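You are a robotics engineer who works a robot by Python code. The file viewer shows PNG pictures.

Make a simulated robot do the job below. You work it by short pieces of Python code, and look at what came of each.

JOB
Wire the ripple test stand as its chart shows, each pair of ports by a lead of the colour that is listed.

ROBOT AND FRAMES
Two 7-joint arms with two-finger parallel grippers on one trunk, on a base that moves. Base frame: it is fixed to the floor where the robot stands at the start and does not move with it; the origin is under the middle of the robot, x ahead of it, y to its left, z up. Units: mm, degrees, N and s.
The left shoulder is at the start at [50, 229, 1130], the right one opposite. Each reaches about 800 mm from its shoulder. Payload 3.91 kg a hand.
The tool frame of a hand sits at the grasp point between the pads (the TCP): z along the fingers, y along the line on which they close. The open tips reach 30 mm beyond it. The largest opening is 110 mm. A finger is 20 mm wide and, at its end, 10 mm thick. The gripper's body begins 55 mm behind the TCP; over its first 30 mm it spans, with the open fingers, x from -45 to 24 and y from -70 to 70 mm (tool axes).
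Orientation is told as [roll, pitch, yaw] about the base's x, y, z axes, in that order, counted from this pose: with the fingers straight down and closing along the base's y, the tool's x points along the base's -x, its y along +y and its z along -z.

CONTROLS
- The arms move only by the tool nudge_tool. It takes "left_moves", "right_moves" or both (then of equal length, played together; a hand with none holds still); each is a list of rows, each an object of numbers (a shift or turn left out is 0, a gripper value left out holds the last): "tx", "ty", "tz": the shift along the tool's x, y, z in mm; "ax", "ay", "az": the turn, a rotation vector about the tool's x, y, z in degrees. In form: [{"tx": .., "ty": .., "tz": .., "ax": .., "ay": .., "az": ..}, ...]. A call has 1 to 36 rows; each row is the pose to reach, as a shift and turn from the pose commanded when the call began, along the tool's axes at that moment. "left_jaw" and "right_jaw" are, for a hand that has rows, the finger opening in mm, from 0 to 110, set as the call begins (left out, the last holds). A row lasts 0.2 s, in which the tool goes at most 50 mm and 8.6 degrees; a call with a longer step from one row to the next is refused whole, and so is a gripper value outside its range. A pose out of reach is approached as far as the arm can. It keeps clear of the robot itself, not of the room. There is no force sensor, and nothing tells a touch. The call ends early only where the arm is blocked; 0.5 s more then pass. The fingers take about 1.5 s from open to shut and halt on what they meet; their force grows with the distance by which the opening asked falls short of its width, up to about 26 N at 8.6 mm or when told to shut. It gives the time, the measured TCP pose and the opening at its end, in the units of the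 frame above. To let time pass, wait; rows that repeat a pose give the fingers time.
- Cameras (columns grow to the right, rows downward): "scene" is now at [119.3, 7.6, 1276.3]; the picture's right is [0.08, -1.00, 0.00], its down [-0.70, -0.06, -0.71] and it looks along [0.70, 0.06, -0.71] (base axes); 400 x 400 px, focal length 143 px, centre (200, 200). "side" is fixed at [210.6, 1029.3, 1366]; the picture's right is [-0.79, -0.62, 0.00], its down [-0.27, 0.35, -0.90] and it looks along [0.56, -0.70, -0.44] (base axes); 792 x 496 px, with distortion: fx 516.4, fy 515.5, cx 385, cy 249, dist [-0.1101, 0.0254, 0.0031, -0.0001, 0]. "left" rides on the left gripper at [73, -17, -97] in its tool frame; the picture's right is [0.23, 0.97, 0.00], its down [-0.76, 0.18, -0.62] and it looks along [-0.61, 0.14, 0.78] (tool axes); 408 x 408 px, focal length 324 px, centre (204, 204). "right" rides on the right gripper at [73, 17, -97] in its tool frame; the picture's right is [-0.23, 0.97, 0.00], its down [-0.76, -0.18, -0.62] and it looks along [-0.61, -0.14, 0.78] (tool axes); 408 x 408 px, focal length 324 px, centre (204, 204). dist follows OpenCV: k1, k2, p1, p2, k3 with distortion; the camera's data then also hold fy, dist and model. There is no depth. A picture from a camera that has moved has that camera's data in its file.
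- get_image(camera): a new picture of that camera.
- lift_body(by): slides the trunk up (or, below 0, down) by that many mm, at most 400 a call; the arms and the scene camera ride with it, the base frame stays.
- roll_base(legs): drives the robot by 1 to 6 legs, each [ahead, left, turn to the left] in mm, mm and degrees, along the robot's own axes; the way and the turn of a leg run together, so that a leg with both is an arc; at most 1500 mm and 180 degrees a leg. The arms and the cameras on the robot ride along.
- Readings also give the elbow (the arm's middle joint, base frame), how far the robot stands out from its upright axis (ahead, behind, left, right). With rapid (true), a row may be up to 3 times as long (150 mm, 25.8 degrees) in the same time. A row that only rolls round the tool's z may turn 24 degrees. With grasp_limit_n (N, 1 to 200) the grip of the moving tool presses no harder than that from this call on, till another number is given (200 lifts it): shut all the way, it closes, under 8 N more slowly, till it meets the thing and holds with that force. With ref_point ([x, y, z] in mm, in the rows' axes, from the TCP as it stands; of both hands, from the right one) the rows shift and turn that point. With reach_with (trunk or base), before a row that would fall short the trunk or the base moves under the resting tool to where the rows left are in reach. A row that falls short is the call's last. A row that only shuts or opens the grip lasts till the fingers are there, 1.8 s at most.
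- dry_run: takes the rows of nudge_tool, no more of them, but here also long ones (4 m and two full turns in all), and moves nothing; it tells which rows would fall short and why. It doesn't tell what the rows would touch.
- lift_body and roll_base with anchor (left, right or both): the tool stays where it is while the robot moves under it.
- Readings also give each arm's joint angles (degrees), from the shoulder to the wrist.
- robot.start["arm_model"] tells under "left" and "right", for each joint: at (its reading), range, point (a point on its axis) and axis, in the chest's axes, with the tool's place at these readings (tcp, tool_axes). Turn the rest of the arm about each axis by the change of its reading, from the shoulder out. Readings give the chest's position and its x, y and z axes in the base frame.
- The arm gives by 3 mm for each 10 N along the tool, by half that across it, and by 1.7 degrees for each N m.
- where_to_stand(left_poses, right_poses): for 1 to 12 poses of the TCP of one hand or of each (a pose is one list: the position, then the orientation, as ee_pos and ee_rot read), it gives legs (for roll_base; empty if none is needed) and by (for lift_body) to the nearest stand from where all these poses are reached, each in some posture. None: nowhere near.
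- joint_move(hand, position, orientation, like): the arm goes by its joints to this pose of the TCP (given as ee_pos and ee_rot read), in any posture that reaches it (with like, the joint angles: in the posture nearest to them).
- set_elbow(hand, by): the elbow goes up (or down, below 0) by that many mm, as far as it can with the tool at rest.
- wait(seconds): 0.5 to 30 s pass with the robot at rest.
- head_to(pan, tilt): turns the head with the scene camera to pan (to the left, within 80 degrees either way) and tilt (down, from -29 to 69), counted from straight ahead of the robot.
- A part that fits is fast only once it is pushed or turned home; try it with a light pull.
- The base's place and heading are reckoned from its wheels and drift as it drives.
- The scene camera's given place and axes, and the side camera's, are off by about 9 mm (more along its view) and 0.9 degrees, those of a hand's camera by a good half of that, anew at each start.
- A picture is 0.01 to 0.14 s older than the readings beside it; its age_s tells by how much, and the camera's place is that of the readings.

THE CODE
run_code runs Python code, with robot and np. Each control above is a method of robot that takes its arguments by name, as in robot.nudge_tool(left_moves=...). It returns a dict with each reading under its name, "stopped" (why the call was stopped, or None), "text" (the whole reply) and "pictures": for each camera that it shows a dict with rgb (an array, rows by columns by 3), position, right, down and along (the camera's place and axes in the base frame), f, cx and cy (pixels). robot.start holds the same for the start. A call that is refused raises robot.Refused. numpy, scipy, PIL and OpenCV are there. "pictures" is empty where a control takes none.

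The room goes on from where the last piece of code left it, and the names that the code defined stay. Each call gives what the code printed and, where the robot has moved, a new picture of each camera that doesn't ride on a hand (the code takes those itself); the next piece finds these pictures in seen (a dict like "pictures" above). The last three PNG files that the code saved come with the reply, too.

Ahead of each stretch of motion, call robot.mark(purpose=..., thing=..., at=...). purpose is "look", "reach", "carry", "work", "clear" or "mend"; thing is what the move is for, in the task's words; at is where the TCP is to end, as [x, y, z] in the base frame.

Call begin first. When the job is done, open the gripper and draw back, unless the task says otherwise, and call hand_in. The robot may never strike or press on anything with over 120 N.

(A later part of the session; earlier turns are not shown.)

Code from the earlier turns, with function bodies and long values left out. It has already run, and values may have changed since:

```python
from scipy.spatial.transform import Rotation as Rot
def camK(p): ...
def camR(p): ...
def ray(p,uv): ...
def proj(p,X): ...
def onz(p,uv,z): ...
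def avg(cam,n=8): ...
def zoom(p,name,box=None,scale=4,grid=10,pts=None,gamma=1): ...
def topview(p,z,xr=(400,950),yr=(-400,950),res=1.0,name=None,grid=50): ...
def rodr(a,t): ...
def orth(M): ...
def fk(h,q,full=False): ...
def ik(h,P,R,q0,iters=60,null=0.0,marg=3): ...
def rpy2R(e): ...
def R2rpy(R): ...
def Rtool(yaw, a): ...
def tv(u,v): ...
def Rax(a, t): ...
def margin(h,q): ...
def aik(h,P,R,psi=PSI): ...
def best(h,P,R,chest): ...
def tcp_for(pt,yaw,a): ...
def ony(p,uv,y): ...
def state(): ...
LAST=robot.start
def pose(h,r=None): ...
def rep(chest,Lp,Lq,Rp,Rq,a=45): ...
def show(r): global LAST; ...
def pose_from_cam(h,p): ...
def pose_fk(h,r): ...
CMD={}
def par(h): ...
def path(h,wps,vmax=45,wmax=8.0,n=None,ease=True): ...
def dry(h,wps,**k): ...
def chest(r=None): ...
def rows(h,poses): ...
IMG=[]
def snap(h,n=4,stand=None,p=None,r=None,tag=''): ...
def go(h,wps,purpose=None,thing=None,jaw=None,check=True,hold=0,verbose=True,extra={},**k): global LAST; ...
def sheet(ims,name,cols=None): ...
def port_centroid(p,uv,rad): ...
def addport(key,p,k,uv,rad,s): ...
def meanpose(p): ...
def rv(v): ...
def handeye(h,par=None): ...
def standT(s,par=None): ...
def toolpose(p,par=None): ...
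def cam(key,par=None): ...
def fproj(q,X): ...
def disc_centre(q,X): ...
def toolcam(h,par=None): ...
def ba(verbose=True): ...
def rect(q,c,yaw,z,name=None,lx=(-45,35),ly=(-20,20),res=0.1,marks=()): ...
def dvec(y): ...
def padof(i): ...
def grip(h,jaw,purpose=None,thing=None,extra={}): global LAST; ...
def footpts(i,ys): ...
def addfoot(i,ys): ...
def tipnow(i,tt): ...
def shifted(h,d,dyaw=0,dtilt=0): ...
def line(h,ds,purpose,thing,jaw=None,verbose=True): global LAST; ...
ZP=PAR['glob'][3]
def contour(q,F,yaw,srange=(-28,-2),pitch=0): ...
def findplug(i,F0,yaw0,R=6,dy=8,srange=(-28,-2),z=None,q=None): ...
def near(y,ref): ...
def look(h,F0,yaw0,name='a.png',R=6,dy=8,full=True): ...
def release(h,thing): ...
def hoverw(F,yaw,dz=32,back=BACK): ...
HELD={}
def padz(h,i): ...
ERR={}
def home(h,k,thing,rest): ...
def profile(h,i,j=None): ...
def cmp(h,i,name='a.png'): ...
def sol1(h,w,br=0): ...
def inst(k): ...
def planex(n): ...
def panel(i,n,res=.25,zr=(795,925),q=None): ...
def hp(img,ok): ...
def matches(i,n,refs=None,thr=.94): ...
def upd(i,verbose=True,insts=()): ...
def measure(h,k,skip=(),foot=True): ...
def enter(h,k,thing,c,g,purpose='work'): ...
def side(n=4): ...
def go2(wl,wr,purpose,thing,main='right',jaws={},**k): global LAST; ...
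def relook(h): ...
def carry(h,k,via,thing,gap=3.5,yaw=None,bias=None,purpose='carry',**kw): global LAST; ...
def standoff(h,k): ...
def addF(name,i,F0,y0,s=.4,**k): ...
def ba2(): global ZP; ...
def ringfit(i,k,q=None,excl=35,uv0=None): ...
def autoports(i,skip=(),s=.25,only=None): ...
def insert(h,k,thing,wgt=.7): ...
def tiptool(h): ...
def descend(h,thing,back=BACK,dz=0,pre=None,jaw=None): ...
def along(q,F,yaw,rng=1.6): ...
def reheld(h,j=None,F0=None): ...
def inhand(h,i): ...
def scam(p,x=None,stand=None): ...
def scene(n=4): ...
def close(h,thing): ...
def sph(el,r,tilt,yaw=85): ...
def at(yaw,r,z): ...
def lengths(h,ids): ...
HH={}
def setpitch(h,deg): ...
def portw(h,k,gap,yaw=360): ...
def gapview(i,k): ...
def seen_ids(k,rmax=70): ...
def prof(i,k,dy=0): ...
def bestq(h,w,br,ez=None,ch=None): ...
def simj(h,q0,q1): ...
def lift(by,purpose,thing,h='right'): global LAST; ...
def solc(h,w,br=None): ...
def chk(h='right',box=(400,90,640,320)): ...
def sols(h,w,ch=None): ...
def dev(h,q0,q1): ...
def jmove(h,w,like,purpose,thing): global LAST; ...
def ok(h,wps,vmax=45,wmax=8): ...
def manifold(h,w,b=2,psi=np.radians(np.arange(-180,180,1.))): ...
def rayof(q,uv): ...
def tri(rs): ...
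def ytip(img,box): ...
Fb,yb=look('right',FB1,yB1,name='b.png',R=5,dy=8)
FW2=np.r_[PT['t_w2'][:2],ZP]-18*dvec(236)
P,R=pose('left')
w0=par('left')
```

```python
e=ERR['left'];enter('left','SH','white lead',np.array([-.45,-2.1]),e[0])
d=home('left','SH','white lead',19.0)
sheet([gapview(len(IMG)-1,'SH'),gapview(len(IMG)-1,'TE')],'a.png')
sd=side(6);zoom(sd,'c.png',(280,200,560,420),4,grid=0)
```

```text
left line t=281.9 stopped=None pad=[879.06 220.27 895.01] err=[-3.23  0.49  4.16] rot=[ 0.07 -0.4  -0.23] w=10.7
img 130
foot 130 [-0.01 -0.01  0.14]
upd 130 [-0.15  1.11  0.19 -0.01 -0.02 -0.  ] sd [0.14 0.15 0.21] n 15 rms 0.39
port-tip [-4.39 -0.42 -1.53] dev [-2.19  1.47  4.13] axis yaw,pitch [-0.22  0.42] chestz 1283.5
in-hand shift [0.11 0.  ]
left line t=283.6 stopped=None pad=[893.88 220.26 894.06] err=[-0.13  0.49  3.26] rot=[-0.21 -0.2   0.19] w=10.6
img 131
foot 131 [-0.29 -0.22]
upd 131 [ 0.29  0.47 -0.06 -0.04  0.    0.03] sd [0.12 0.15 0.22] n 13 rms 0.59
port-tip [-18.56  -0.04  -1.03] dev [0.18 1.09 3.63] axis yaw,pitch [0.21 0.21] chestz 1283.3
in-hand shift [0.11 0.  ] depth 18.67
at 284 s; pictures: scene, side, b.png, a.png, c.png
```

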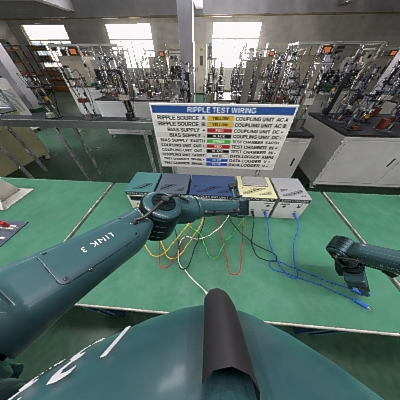

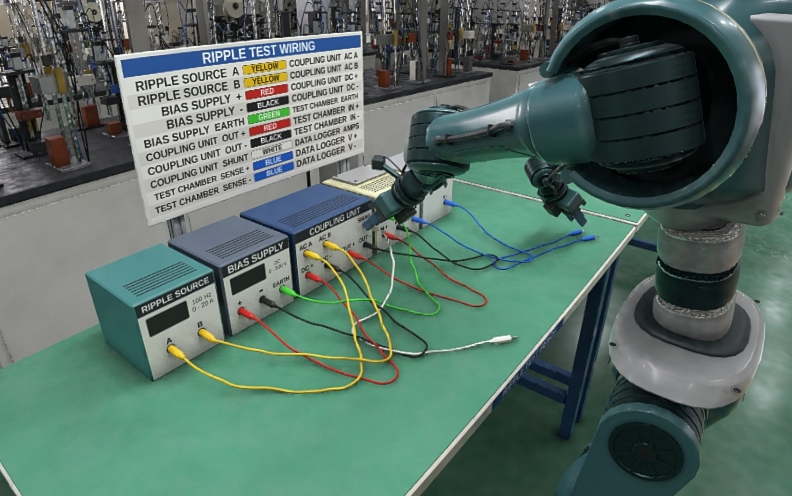

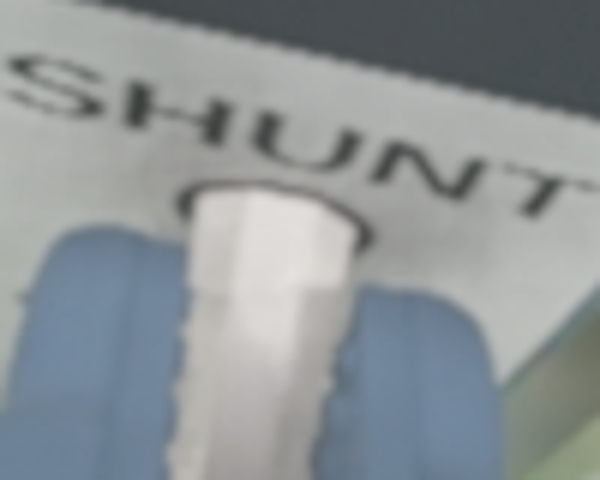

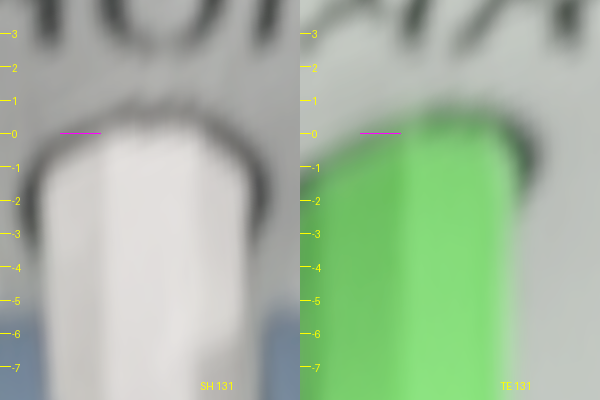

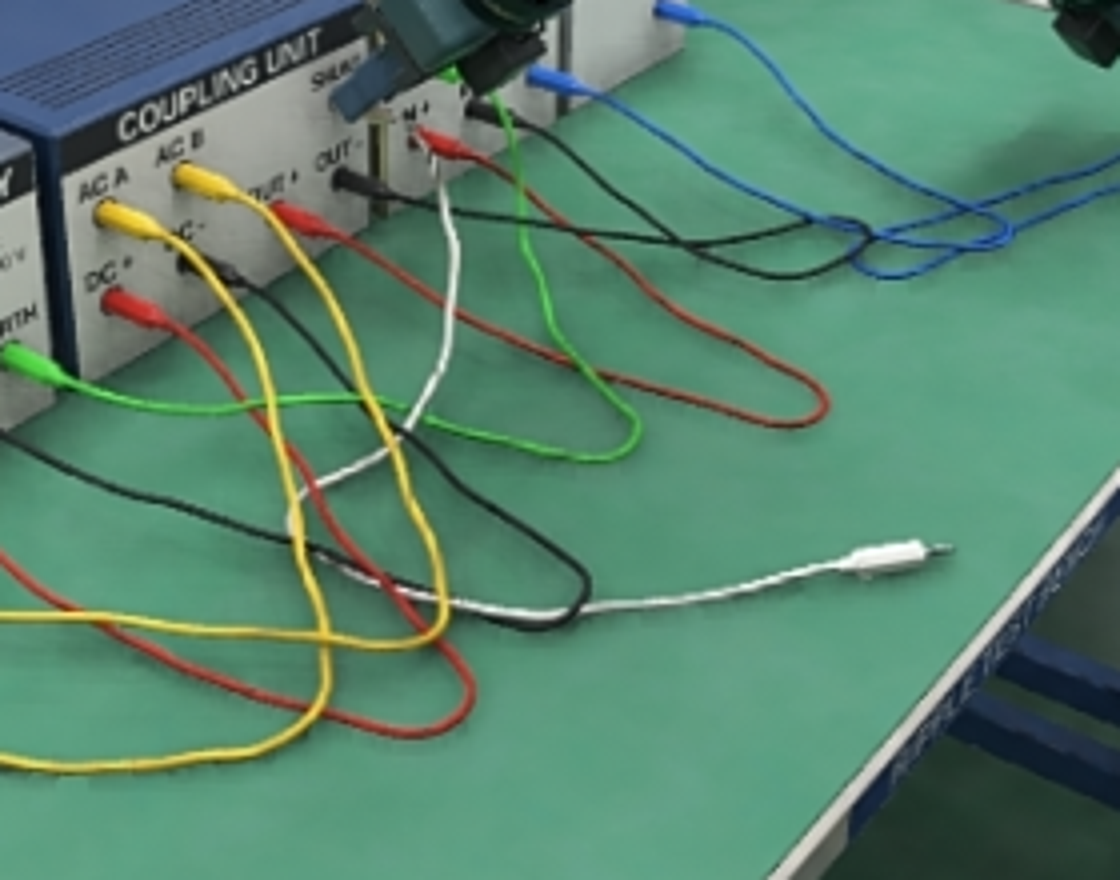

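```python
release('left','white lead')
w0=par('left')
go('left',[[w0[0]-25,w0[1],w0[2]+30,360,45],[780,420,1010,350,45],[690,730,1030,340,45]],'clear','white lead')
Fb,yb=look('right',Fb,yb,name='b.png',R=3,dy=4)
print(pose('right')[0]-CMD['right'][0])
descend('right','blue lead')
print(pose('right')[0]-CMD['right'][0])
close('right','blue lead');HH[HELD['right']['i']]=dict(HELD['right'])
lengths('right',[88,112,HELD['right']['i']])
```

```text
grip left t 284.3 w 32.1 err [-1.63 -1.31  2.86] None
left n=15 t=289.3 stopped=None pad=[ 686.92  731.36 1033.49] err=[-3.18  1.44  3.41] rot=[-0.23 -0.23  0.06] w=32.1 q=[-2.5, 113.2, -35.4, 120.3, 48.8, -1.8, -133.1] el=[339.8, 842.7, 1394.6] chestz=1285.1
plug img 132 F [ 571.1  -249.31  805.2 ] yaw -115.0 score 60 moved [-0.34  0.02]
[ 1.17  1.12 -0.19]
down img 133 plug rel pad [19.87 -0.02  0.22] dyaw -0.0 score 60 shift [-0.34 -0.36  0.  ]
[-0.72  0.83 -0.29]
grip right t 291.2 w 10.9 err [-0.82  0.83 -0.29] None
held img 134 [19.96 -0.12  0.45]
at 291 s; pictures: scene, side, b.png, a.png
```

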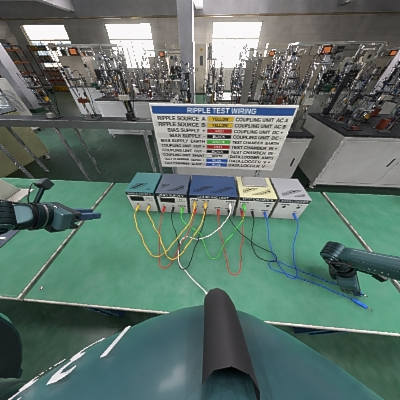

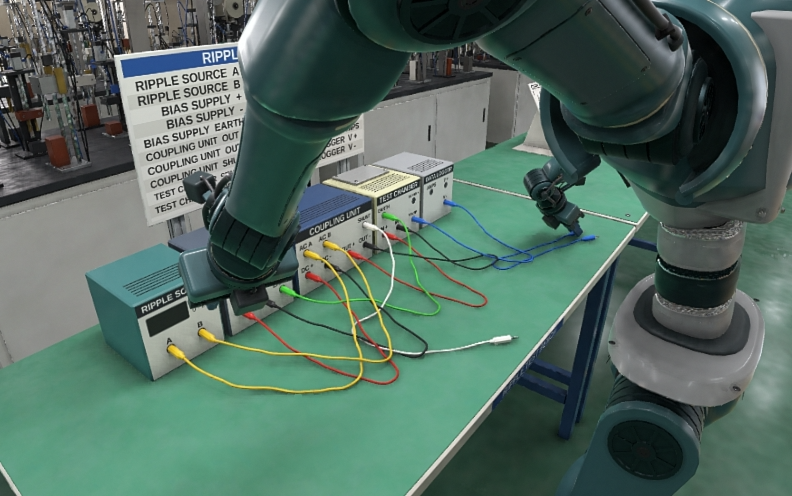

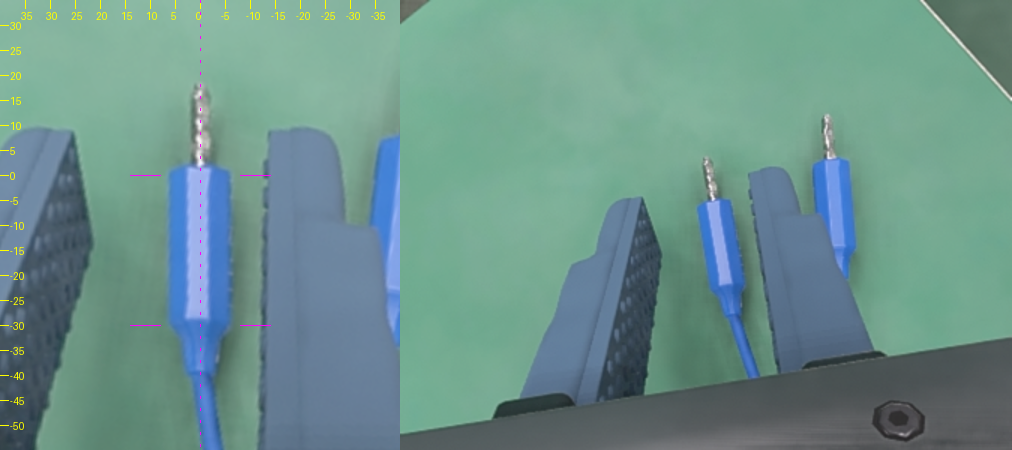

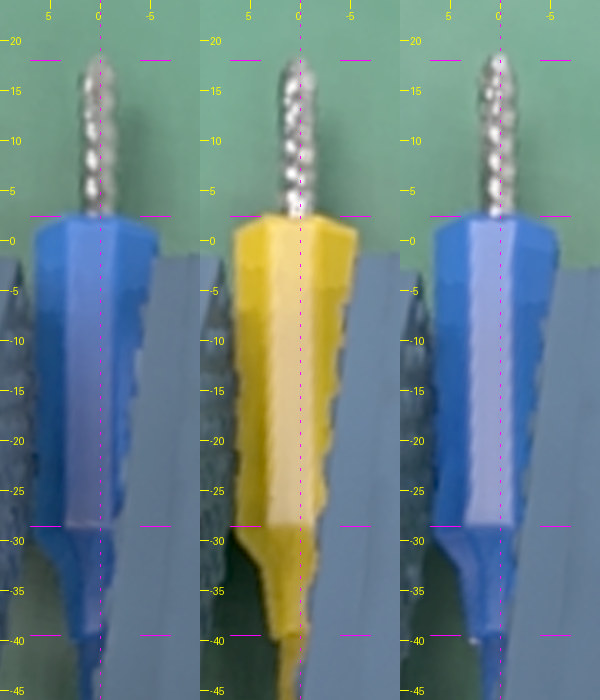

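```python
w0=par('right')
V=[[w0[0]+18,w0[1]-2,862,w0[3]+10,45],[735,-135,935,-48,45],[832,18,920,-4,45]]
hh=hoverw(FW2,229)
g=ok('right',V+[[870,30.6,894,0,45],[760,60,960,70,45],[620,230,920,170,45],hh],vmax=60,wmax=12);print(g)
assert g[0]
carry('right','SP',V,'blue lead',gap=5,bias=np.array([.3,.2]))
```

```text
(True, 'every row is in reach')
right n=21 t=295.8 stopped=None w=10.9 q=[77.4, 47.6, -114.8, 85.7, -155.9, 33.4, 86.2] el=[529.4, -118.3, 1222.2]
img 135 SP[0.18 0.98] AM[0.35 1.05]
foot 135 [-0.4  -0.42 -0.49]
upd 135 [ 0.56 -0.   -0.14 -0.03  0.04 -0.02] sd [0.11 0.12 0.15] n 21 rms 0.31
port-tip [4.6  0.31 0.03] dev [ 0.4  -0.01  0.17] axis yaw,pitch [ 0.04 -0.35] chestz 1280.7
in-hand shift [-0.27  0.  ]
at 296 s; pictures: scene, side, a.png
```

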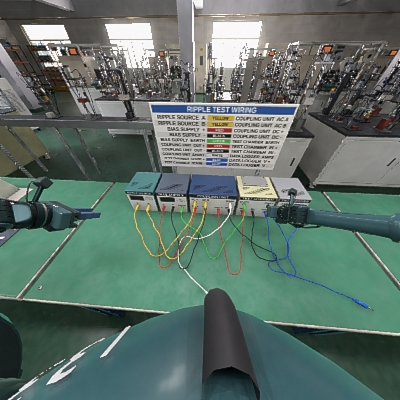

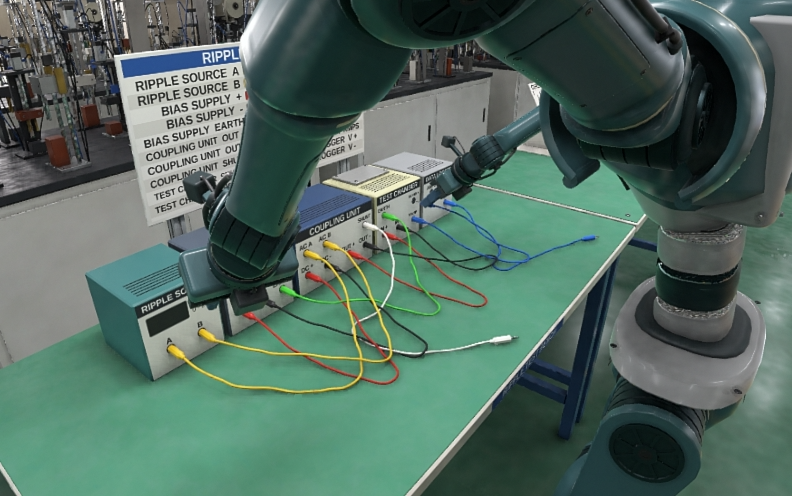

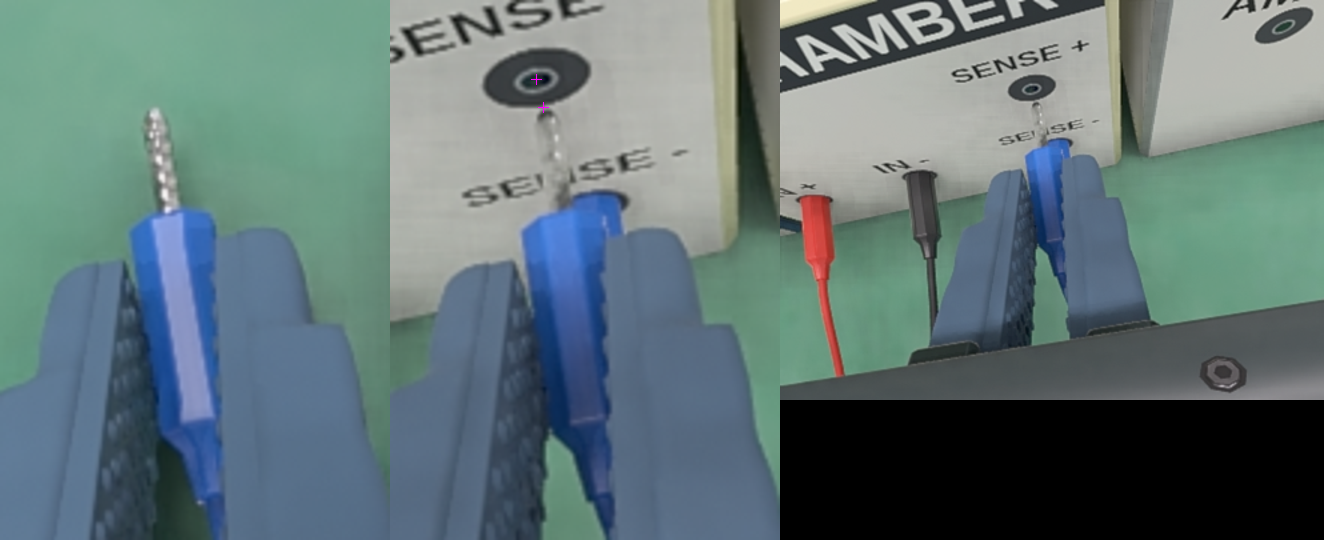

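```python
d=insert('right','SP','blue lead')
sheet([gapview(len(IMG)-1,'SP'),gapview(101,'SM')],'a.png')
s=scene(8);topview(s,803,xr=(440,940),yr=(-400,400),res=.6,name='c.png')
FB2,yB2,sc=findplug(132,np.array([531,-240,ZP]),-120,R=8,dy=12);print(FB2,yB2,sc)
print(findplug(None,FB2,yB2,R=8,dy=12,q=s))
```

```text
correction [0.16 0.08]
right line t=296.9 stopped=None pad=[881.51  31.32 894.26] err=[0.29 1.05 0.26] rot=[0.21 0.2  0.11] w=10.9
img 136 AM[0.49 0.96]
foot 136 [-0.33 -0.37]
upd 136 [ 0.52  0.06 -0.11  0.    0.02 -0.03] sd [0.11 0.13 0.14] n 11 rms 0.32
port-tip [-5.79 -0.23  0.51] dev [ 0.2   0.37 -0.39] axis yaw,pitch [ 0.08 -0.45] chestz 1280.7
in-hand shift [-0.25  0.  ]
right line t=298.9 stopped=None pad=[894.7   30.19 892.71] err=[ 1.59 -0.05 -1.34] rot=[ 0.14 -0.    0.14] w=10.9
img 137
foot 137 [0.09 0.08]
upd 137 [ 0.1  -0.02  0.17  0.01  0.02 -0.03] sd [0.22 0.32 0.55] n 7 rms 0.46
port-tip [-19.12  -0.05   0.48] dev [ 1.72  0.2  -0.36] axis yaw,pitch [ 0.09 -0.27] chestz 1282.5
in-hand shift [0.79 0.  ] depth 19.91
[ 531.12 -236.57  805.2 ] -121.60540173443626 50.22036336717038
(array([ 528.43, -234.36,  805.2 ]), np.float64(-126.83875460461152), np.float64(56.84293804903417))
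at 299 s; pictures: scene, side, b.png, a.png, c.png
```

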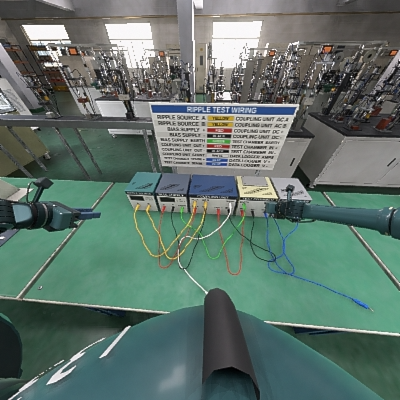

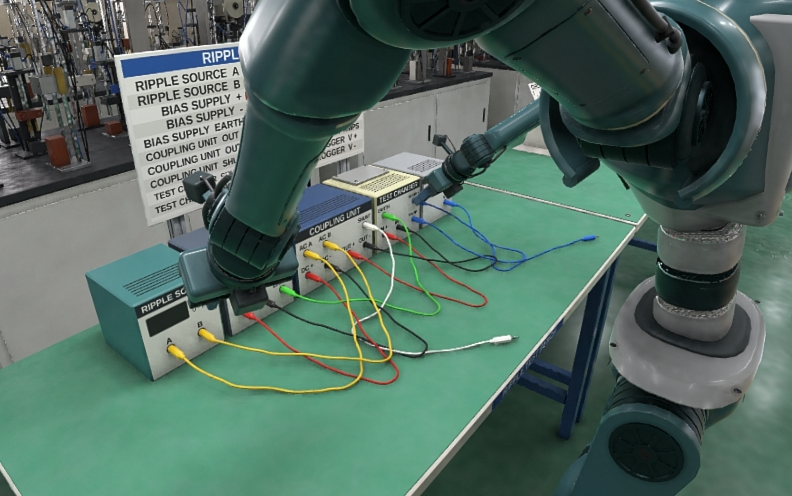

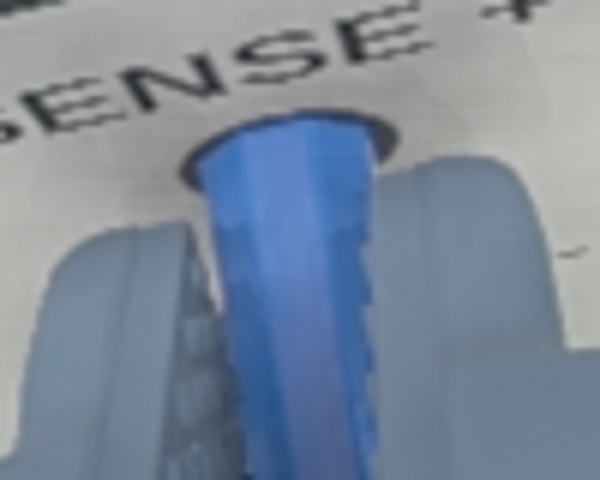

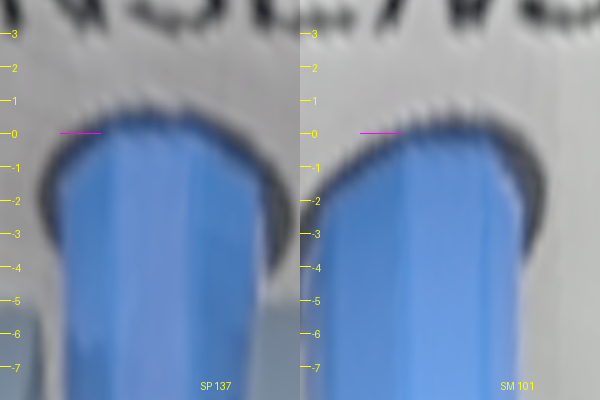

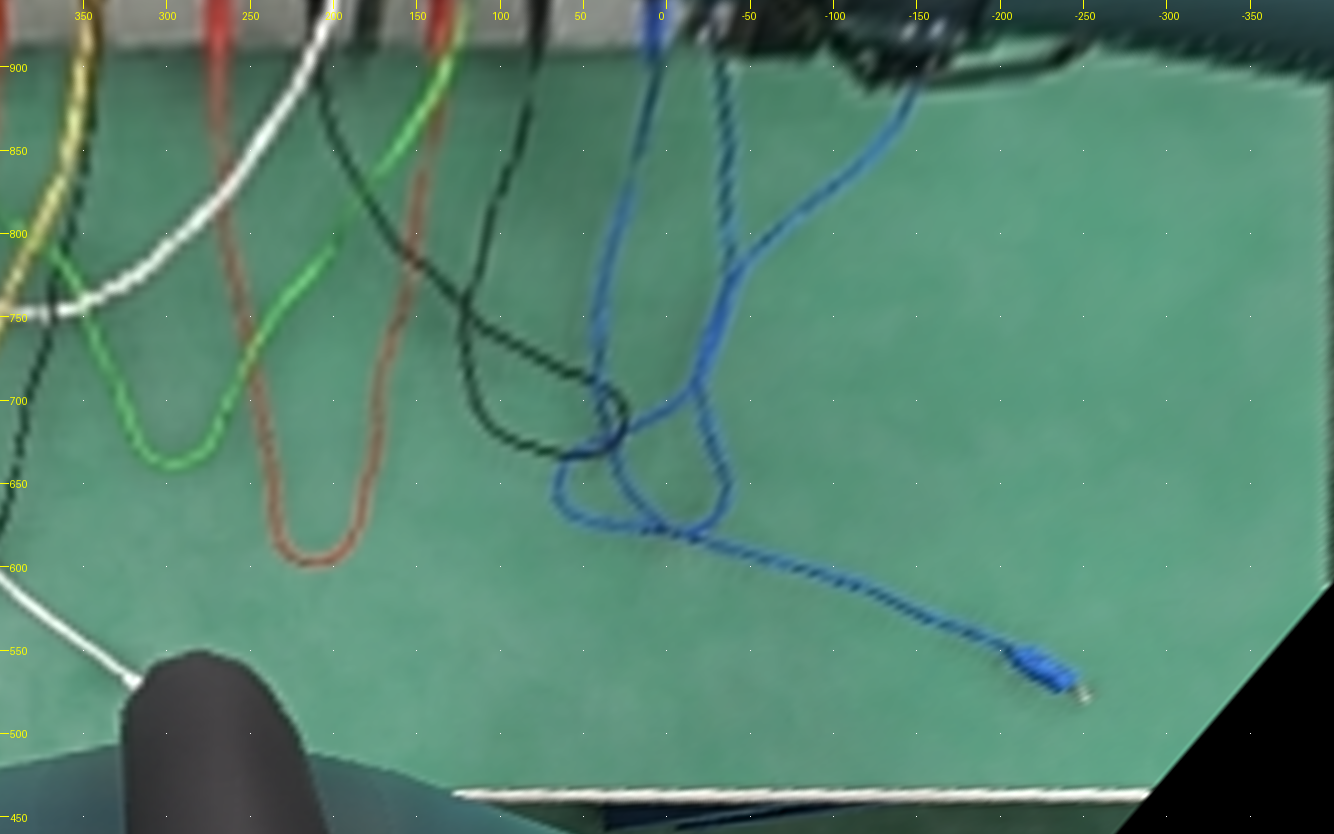

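```python
w0=par('right');hh=hoverw(FB2,yB2)
W=[[w0[0]-25,w0[1],w0[2]+28,0,45],[745,-95,938,-45,45],[600,-190,885,-102,45],hh]
g=ok('right',W+[[*hh[:2],805,yB2,45]]);print(g);assert g[0]
release('right','blue lead')
go('right',W,'reach','blue lead',jaw=28)
Fb,yb=look('right',FB2,yB2,R=5,dy=8)
```

```text
(True, 'every row is in reach')
grip right t 300.3 w 31.9 err [ 0.19  0.75 -0.44] None
right n=18 t=304.4 stopped=None pad=[ 541.36 -219.17  837.94] err=[-0.2   0.39  0.71] rot=[-0.09  0.05 -0.09] w=27.7 q=[59.2, 67.0, -106.3, 88.9, -125.1, 87.3, 159.9] el=[425.3, -179.1, 1210.7] chestz=1283.7
plug img 138 F [ 530.86 -236.62  805.2 ] yaw -122.1 score 59 moved [-0.26 -0.05]
at 304 s; pictures: scene, side, a.png
```

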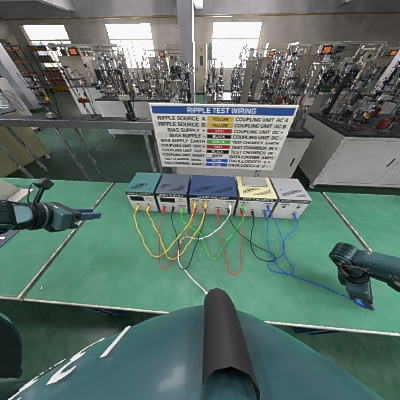

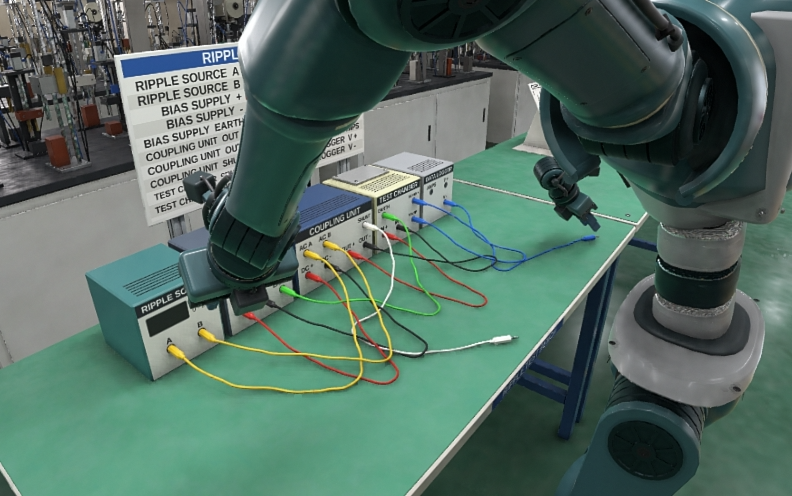

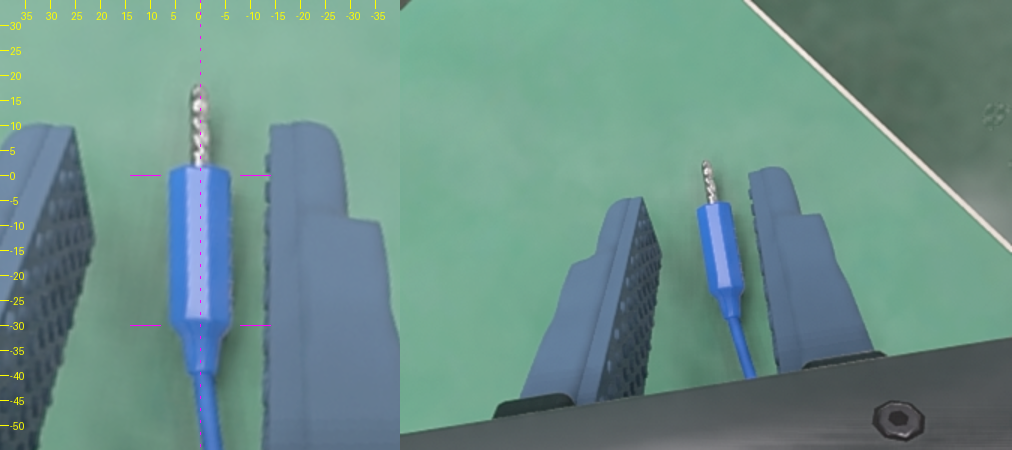

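```python
descend('right','blue lead',dz=-.3)
print(pose('right')[0]-CMD['right'][0])
close('right','blue lead');HH[HELD['right']['i']]=dict(HELD['right'])
w0=par('right')
V=[[w0[0]+20,w0[1]+2,862,w0[3]+10,45],[725,-175,932,-50,45],[832,-123,918,-4,45]]
hh=hoverw(FW2,229)
g=ok('right',V+[[870,-119,894,0,45],[760,20,960,70,45],[620,230,920,170,45],hh],vmax=60,wmax=12);print(g)
assert g[0]
carry('right','VP',V,'blue lead',gap=5,bias=np.array([.3,.1]))
```

```text
down img 139 plug rel pad [21.34  0.77  1.01] dyaw 0.2 score 60 shift [-0.24 -0.79  0.  ]
[0.01 0.97 0.31]
grip right t 306.2 w 11.0 err [0.01 0.97 0.31] None
held img 140 [21.15 -0.12  0.94]
(True, 'every row is in reach')
right n=22 t=311.0 stopped=None w=11.0 q=[79.4, 57.1, -120.2, 72.1, -137.5, 11.8, 64.0] el=[489.4, -153.9, 1236.0]
img 141 AM[-0.7   0.94] VP[-0.22  0.57]
foot 141 [-0.25 -0.37]
upd 141 [ 0.41 -0.15 -0.24 -0.01  0.02 -0.04] sd [0.18 0.14 0.27] n 1 rms 0.49
port-tip [ 4.1  -1.    0.16] dev [ 0.9   1.3  -0.06] axis yaw,pitch [-0.05 -0.04] chestz 1282.2
in-hand shift [-0.32  0.  ]
at 311 s; pictures: scene, side, a.png
```

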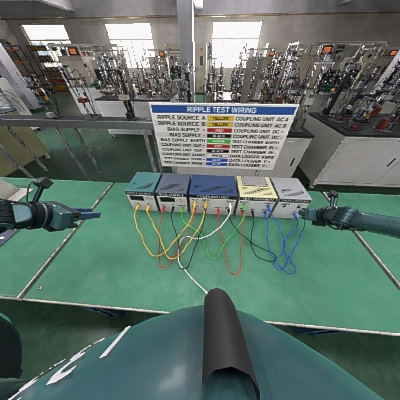

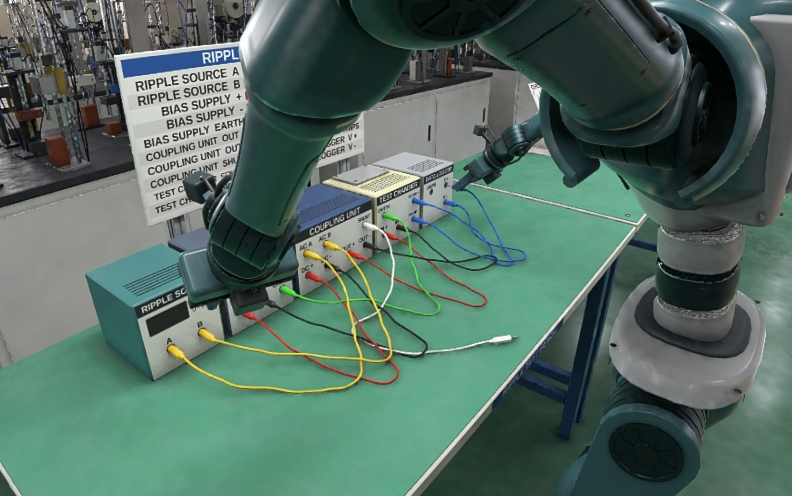

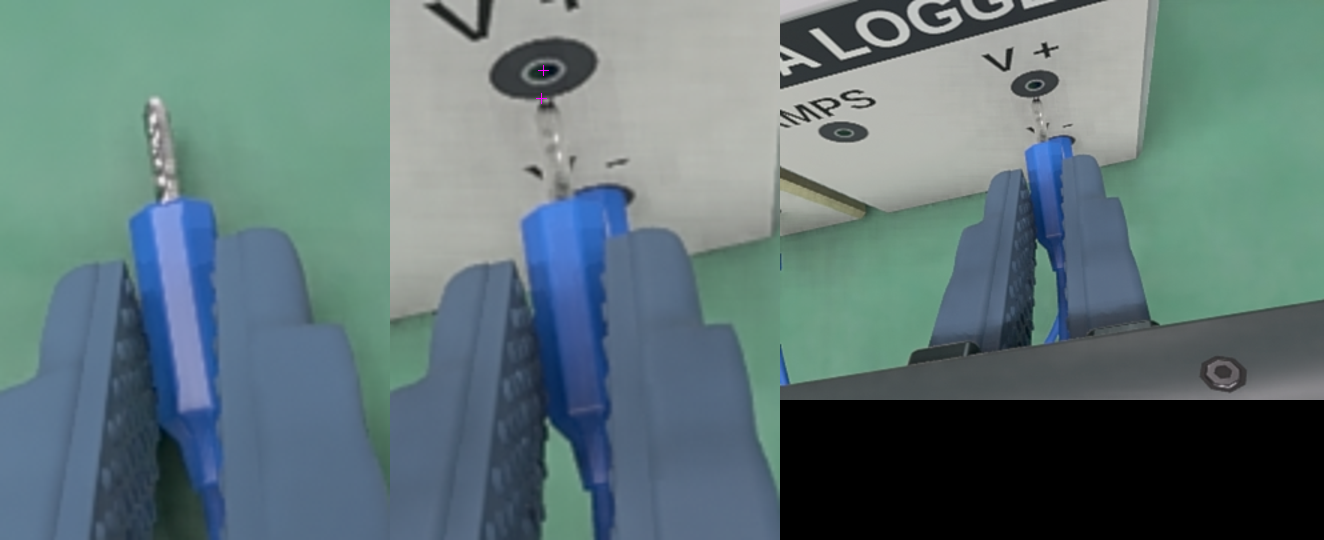

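```python
d=insert('right','VP','blue lead')
sheet([gapview(len(IMG)-1,'VP'),gapview(137,'SP')],'a.png')
s=scene(8);topview(s,803,xr=(440,940),yr=(-200,600),res=.6,name='c.png')
print(LAST['right_joint angles'])
```

```text
correction [-0.76  0.14]
right line t=312.2 stopped=None pad=[ 879.55 -118.31  894.09] err=[-0.36  2.11  0.44] rot=[0.14 0.1  0.14] w=11.0
img 142 AM[-0.58  0.16]
upd 142 [ 0.08 -0.2  -0.14 -0.    0.   -0.  ] sd [0.36 0.41 0.62] n 0 rms 0.04
port-tip [-5.29 -0.33 -0.08] dev [0.19 1.39 0.04] axis yaw,pitch [ 0.18 -0.18] chestz 1282.2
in-hand shift [-0.2  0. ]
right line t=313.7 stopped=None pad=[ 893.3  -119.68  893.41] err=[ 1.54  0.81 -0.26] rot=[ 0.07 -0.   -0.03] w=11.0
img 143 AM[-0.1  -0.02]
upd 143 [-0.01 -0.03 -0.03 -0.    0.   -0.  ] sd [0.3  0.41 0.62] n 0 rms 0.01
port-tip [-18.67   0.38  -0.66] dev [1.77 0.68 0.62] axis yaw,pitch [ 0.   -0.02] chestz 1282.2
in-hand shift [0.81 0.  ] depth 19.49
[82.5, 51.6, -127.0, 65.3, -128.0, 7.8, 60.3]
at 314 s; pictures: scene, side, b.png, a.png, c.png
```

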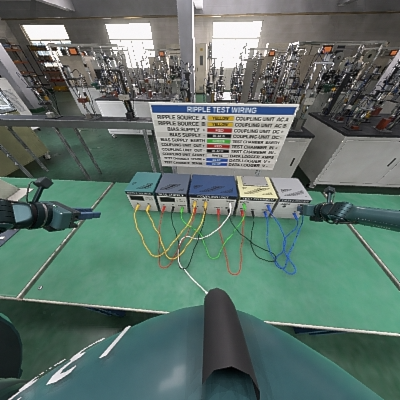

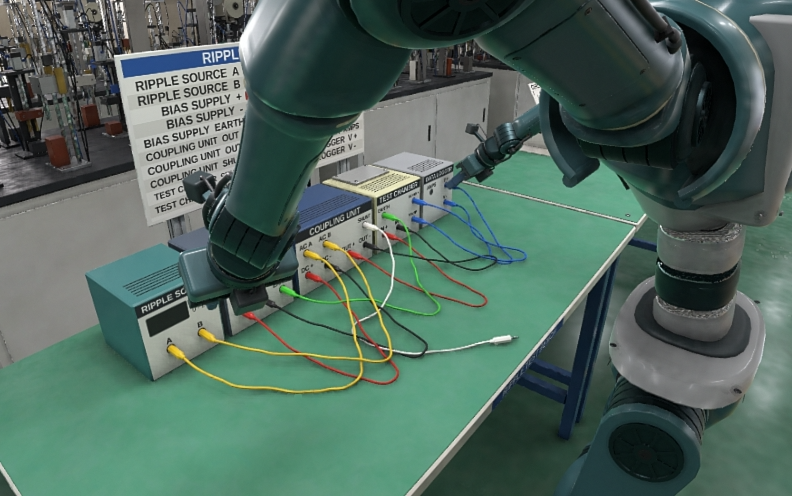

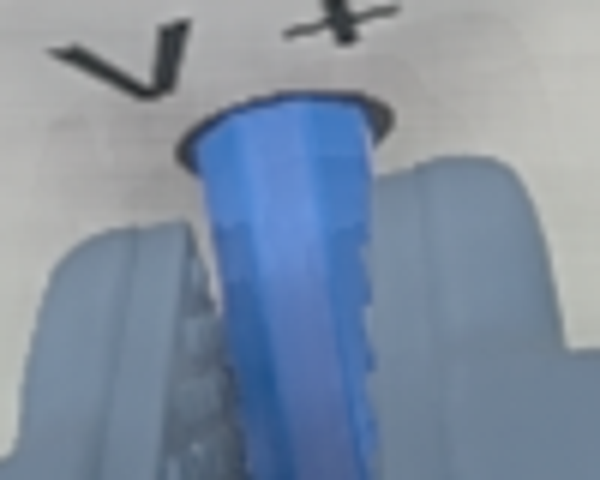

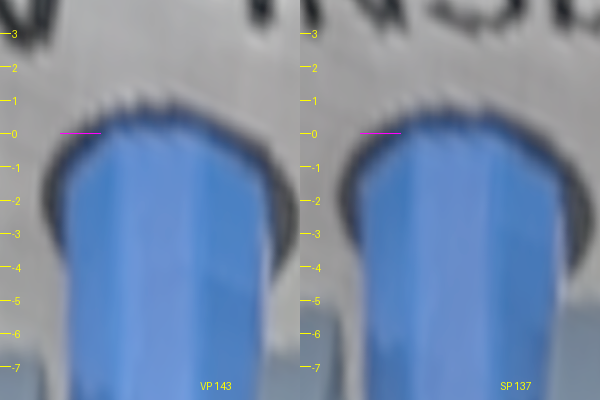

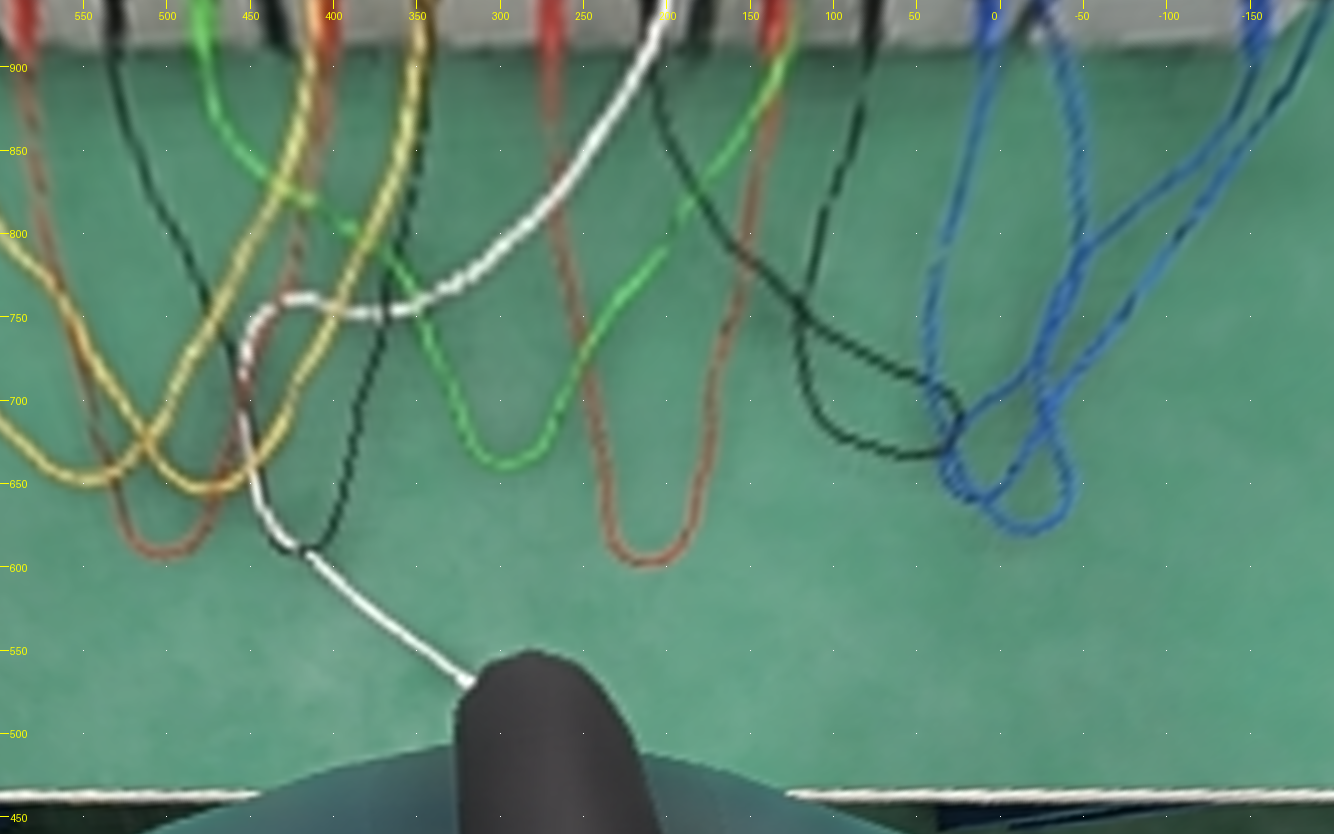

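```python
FW2b,yW2,sc=findplug(127,FW2,230,R=5,dy=8);print(FW2b,yW2,sc)
sd=side(6);rect(sd,FW2b,yW2,ZP,'a.png',lx=(-70,35),ly=(-40,40),res=.2,marks=(0,-30))
w0=par('right');hh=hoverw(FW2b,yW2)
W=[[w0[0]-25,w0[1],w0[2]+28,0,45],[770,5,955,62,45],[625,215,915,165,45],hh]
print(len(path('right',W)[0]),ok('right',W+[[*hh[:2],805,yW2,45]]))
```

```text
[509.41 295.55 805.2 ] 228.02868192286383 87.62483704353843
31 (True, 'every row is in reach')
at 314 s; pictures: scene, side, a.png
```

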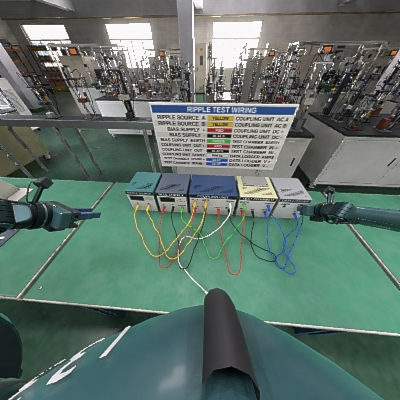

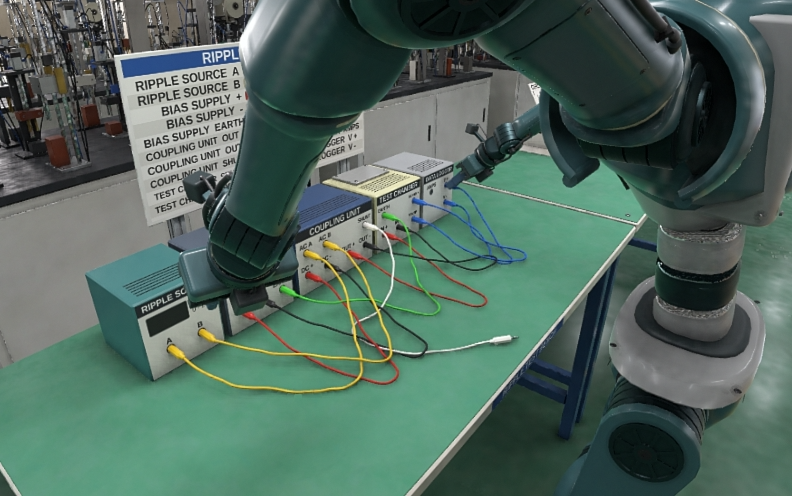

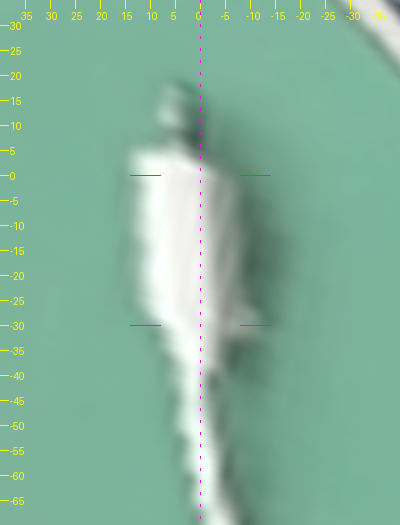

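```python
FW2b=np.array([511,294,ZP]);yW2=231;hh=hoverw(FW2b,yW2);W[-1]=hh
assert ok('right',W+[[*hh[:2],805,yW2+3,45]])[0]
release('right','blue lead')
go('right',W,'reach','white lead',jaw=28)
Fw,yw=look('right',FW2b,yW2,R=6,dy=8)
```

```text
grip right t 314.5 w 32.1 err [-1.76  0.21  1.44] None
right n=32 t=321.5 stopped=None pad=[524.2  310.53 837.71] err=[0.49 1.09 0.51] rot=[-0.18 -0.22  0.18] w=28.1 q=[66.0, -11.0, -119.2, 66.1, -79.8, 97.9, -149.3] el=[583.0, 172.3, 1148.8] chestz=1284.0
plug img 144 F [509.71 293.32 805.2 ] yaw 231.8 score 120 moved [-1.29 -0.68]
at 322 s; pictures: scene, side, a.png
```

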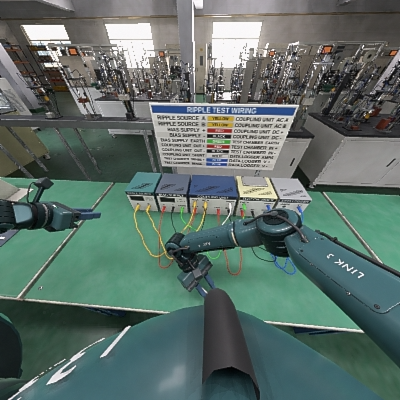

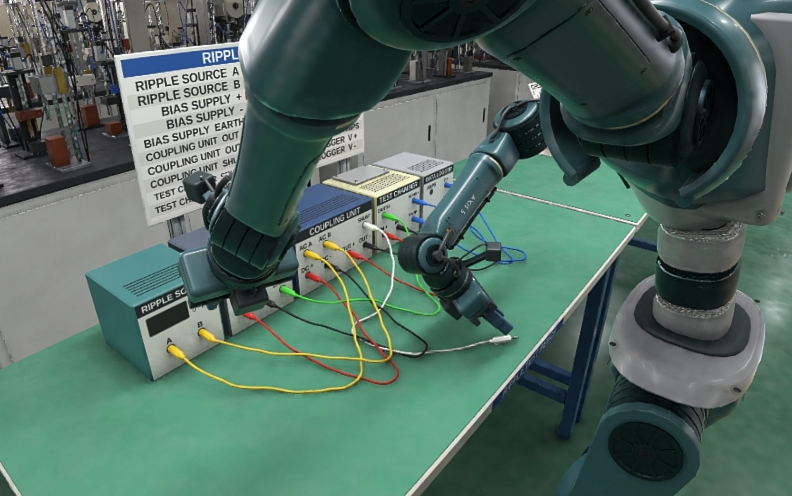

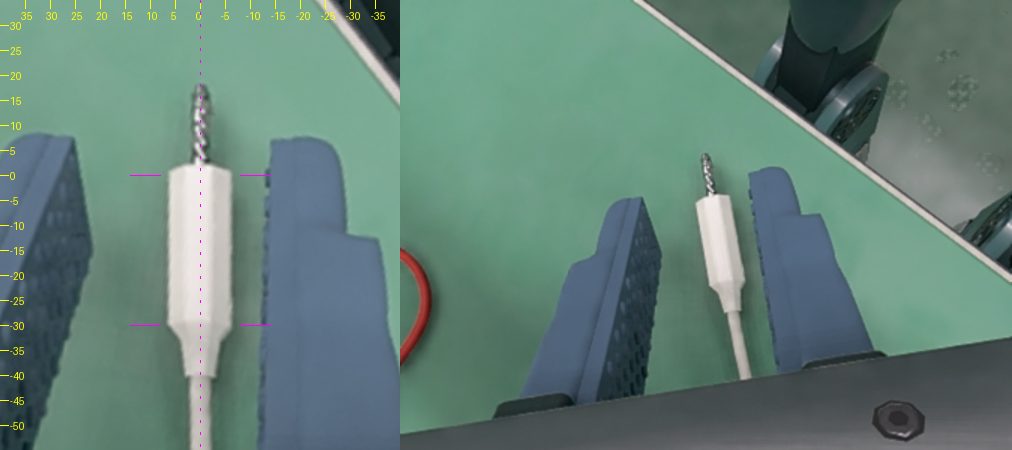

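```python
descend('right','white lead',dz=-.3)
print(pose('right')[0]-CMD['right'][0])
close('right','white lead');HH[HELD['right']['i']]=dict(HELD['right'])
w0=par('right')
V1=[[w0[0]+8,w0[1]-32,852,w0[3]-18,45],[595,165,915,150,45],[685,55,945,85,45]]
V2=[[812,-40,932,14,45]]
g=ok('right',V1+V2+[[900,-49,894,0,45]],vmax=50,wmax=10);print(g);assert g[0]
go('right',V1,'carry','white lead',vmax=40)
sd=side(6);zoom(sd,'a.png',(280,170,560,400),4,grid=0)
s=scene(8);topview(s,803,xr=(440,940),yr=(-200,600),res=.6,name='b.png')
p=snap('right');print(inhand('right',p['id']));zoom(p,'c.png',None,2,grid=0,gamma=.8)
```

```text
down img 145 plug rel pad [20.26  0.07  0.06] dyaw 0.3 score 120 shift [-0.28 -0.56  0.  ]
[ 0.59 -0.3   0.31]
grip right t 323.5 w 11.0 err [ 0.59 -0.4   0.21] None
held img 146 [19.98 -0.12  0.58]
(True, 'every row is in reach')
right n=20 t=327.9 stopped=None pad=[685.27  55.12 944.86] err=[ 0.26  0.04 -0.19] rot=[ 0.19 -0.09  0.13] w=11.0 q=[71.1, 70.7, -100.0, 93.4, -45.7, 50.3, -91.0] el=[423.4, -187.8, 1243.8] chestz=1285.8
[-0.04  0.  ]
at 328 s; pictures: scene, side, a.png, b.png, c.png
```

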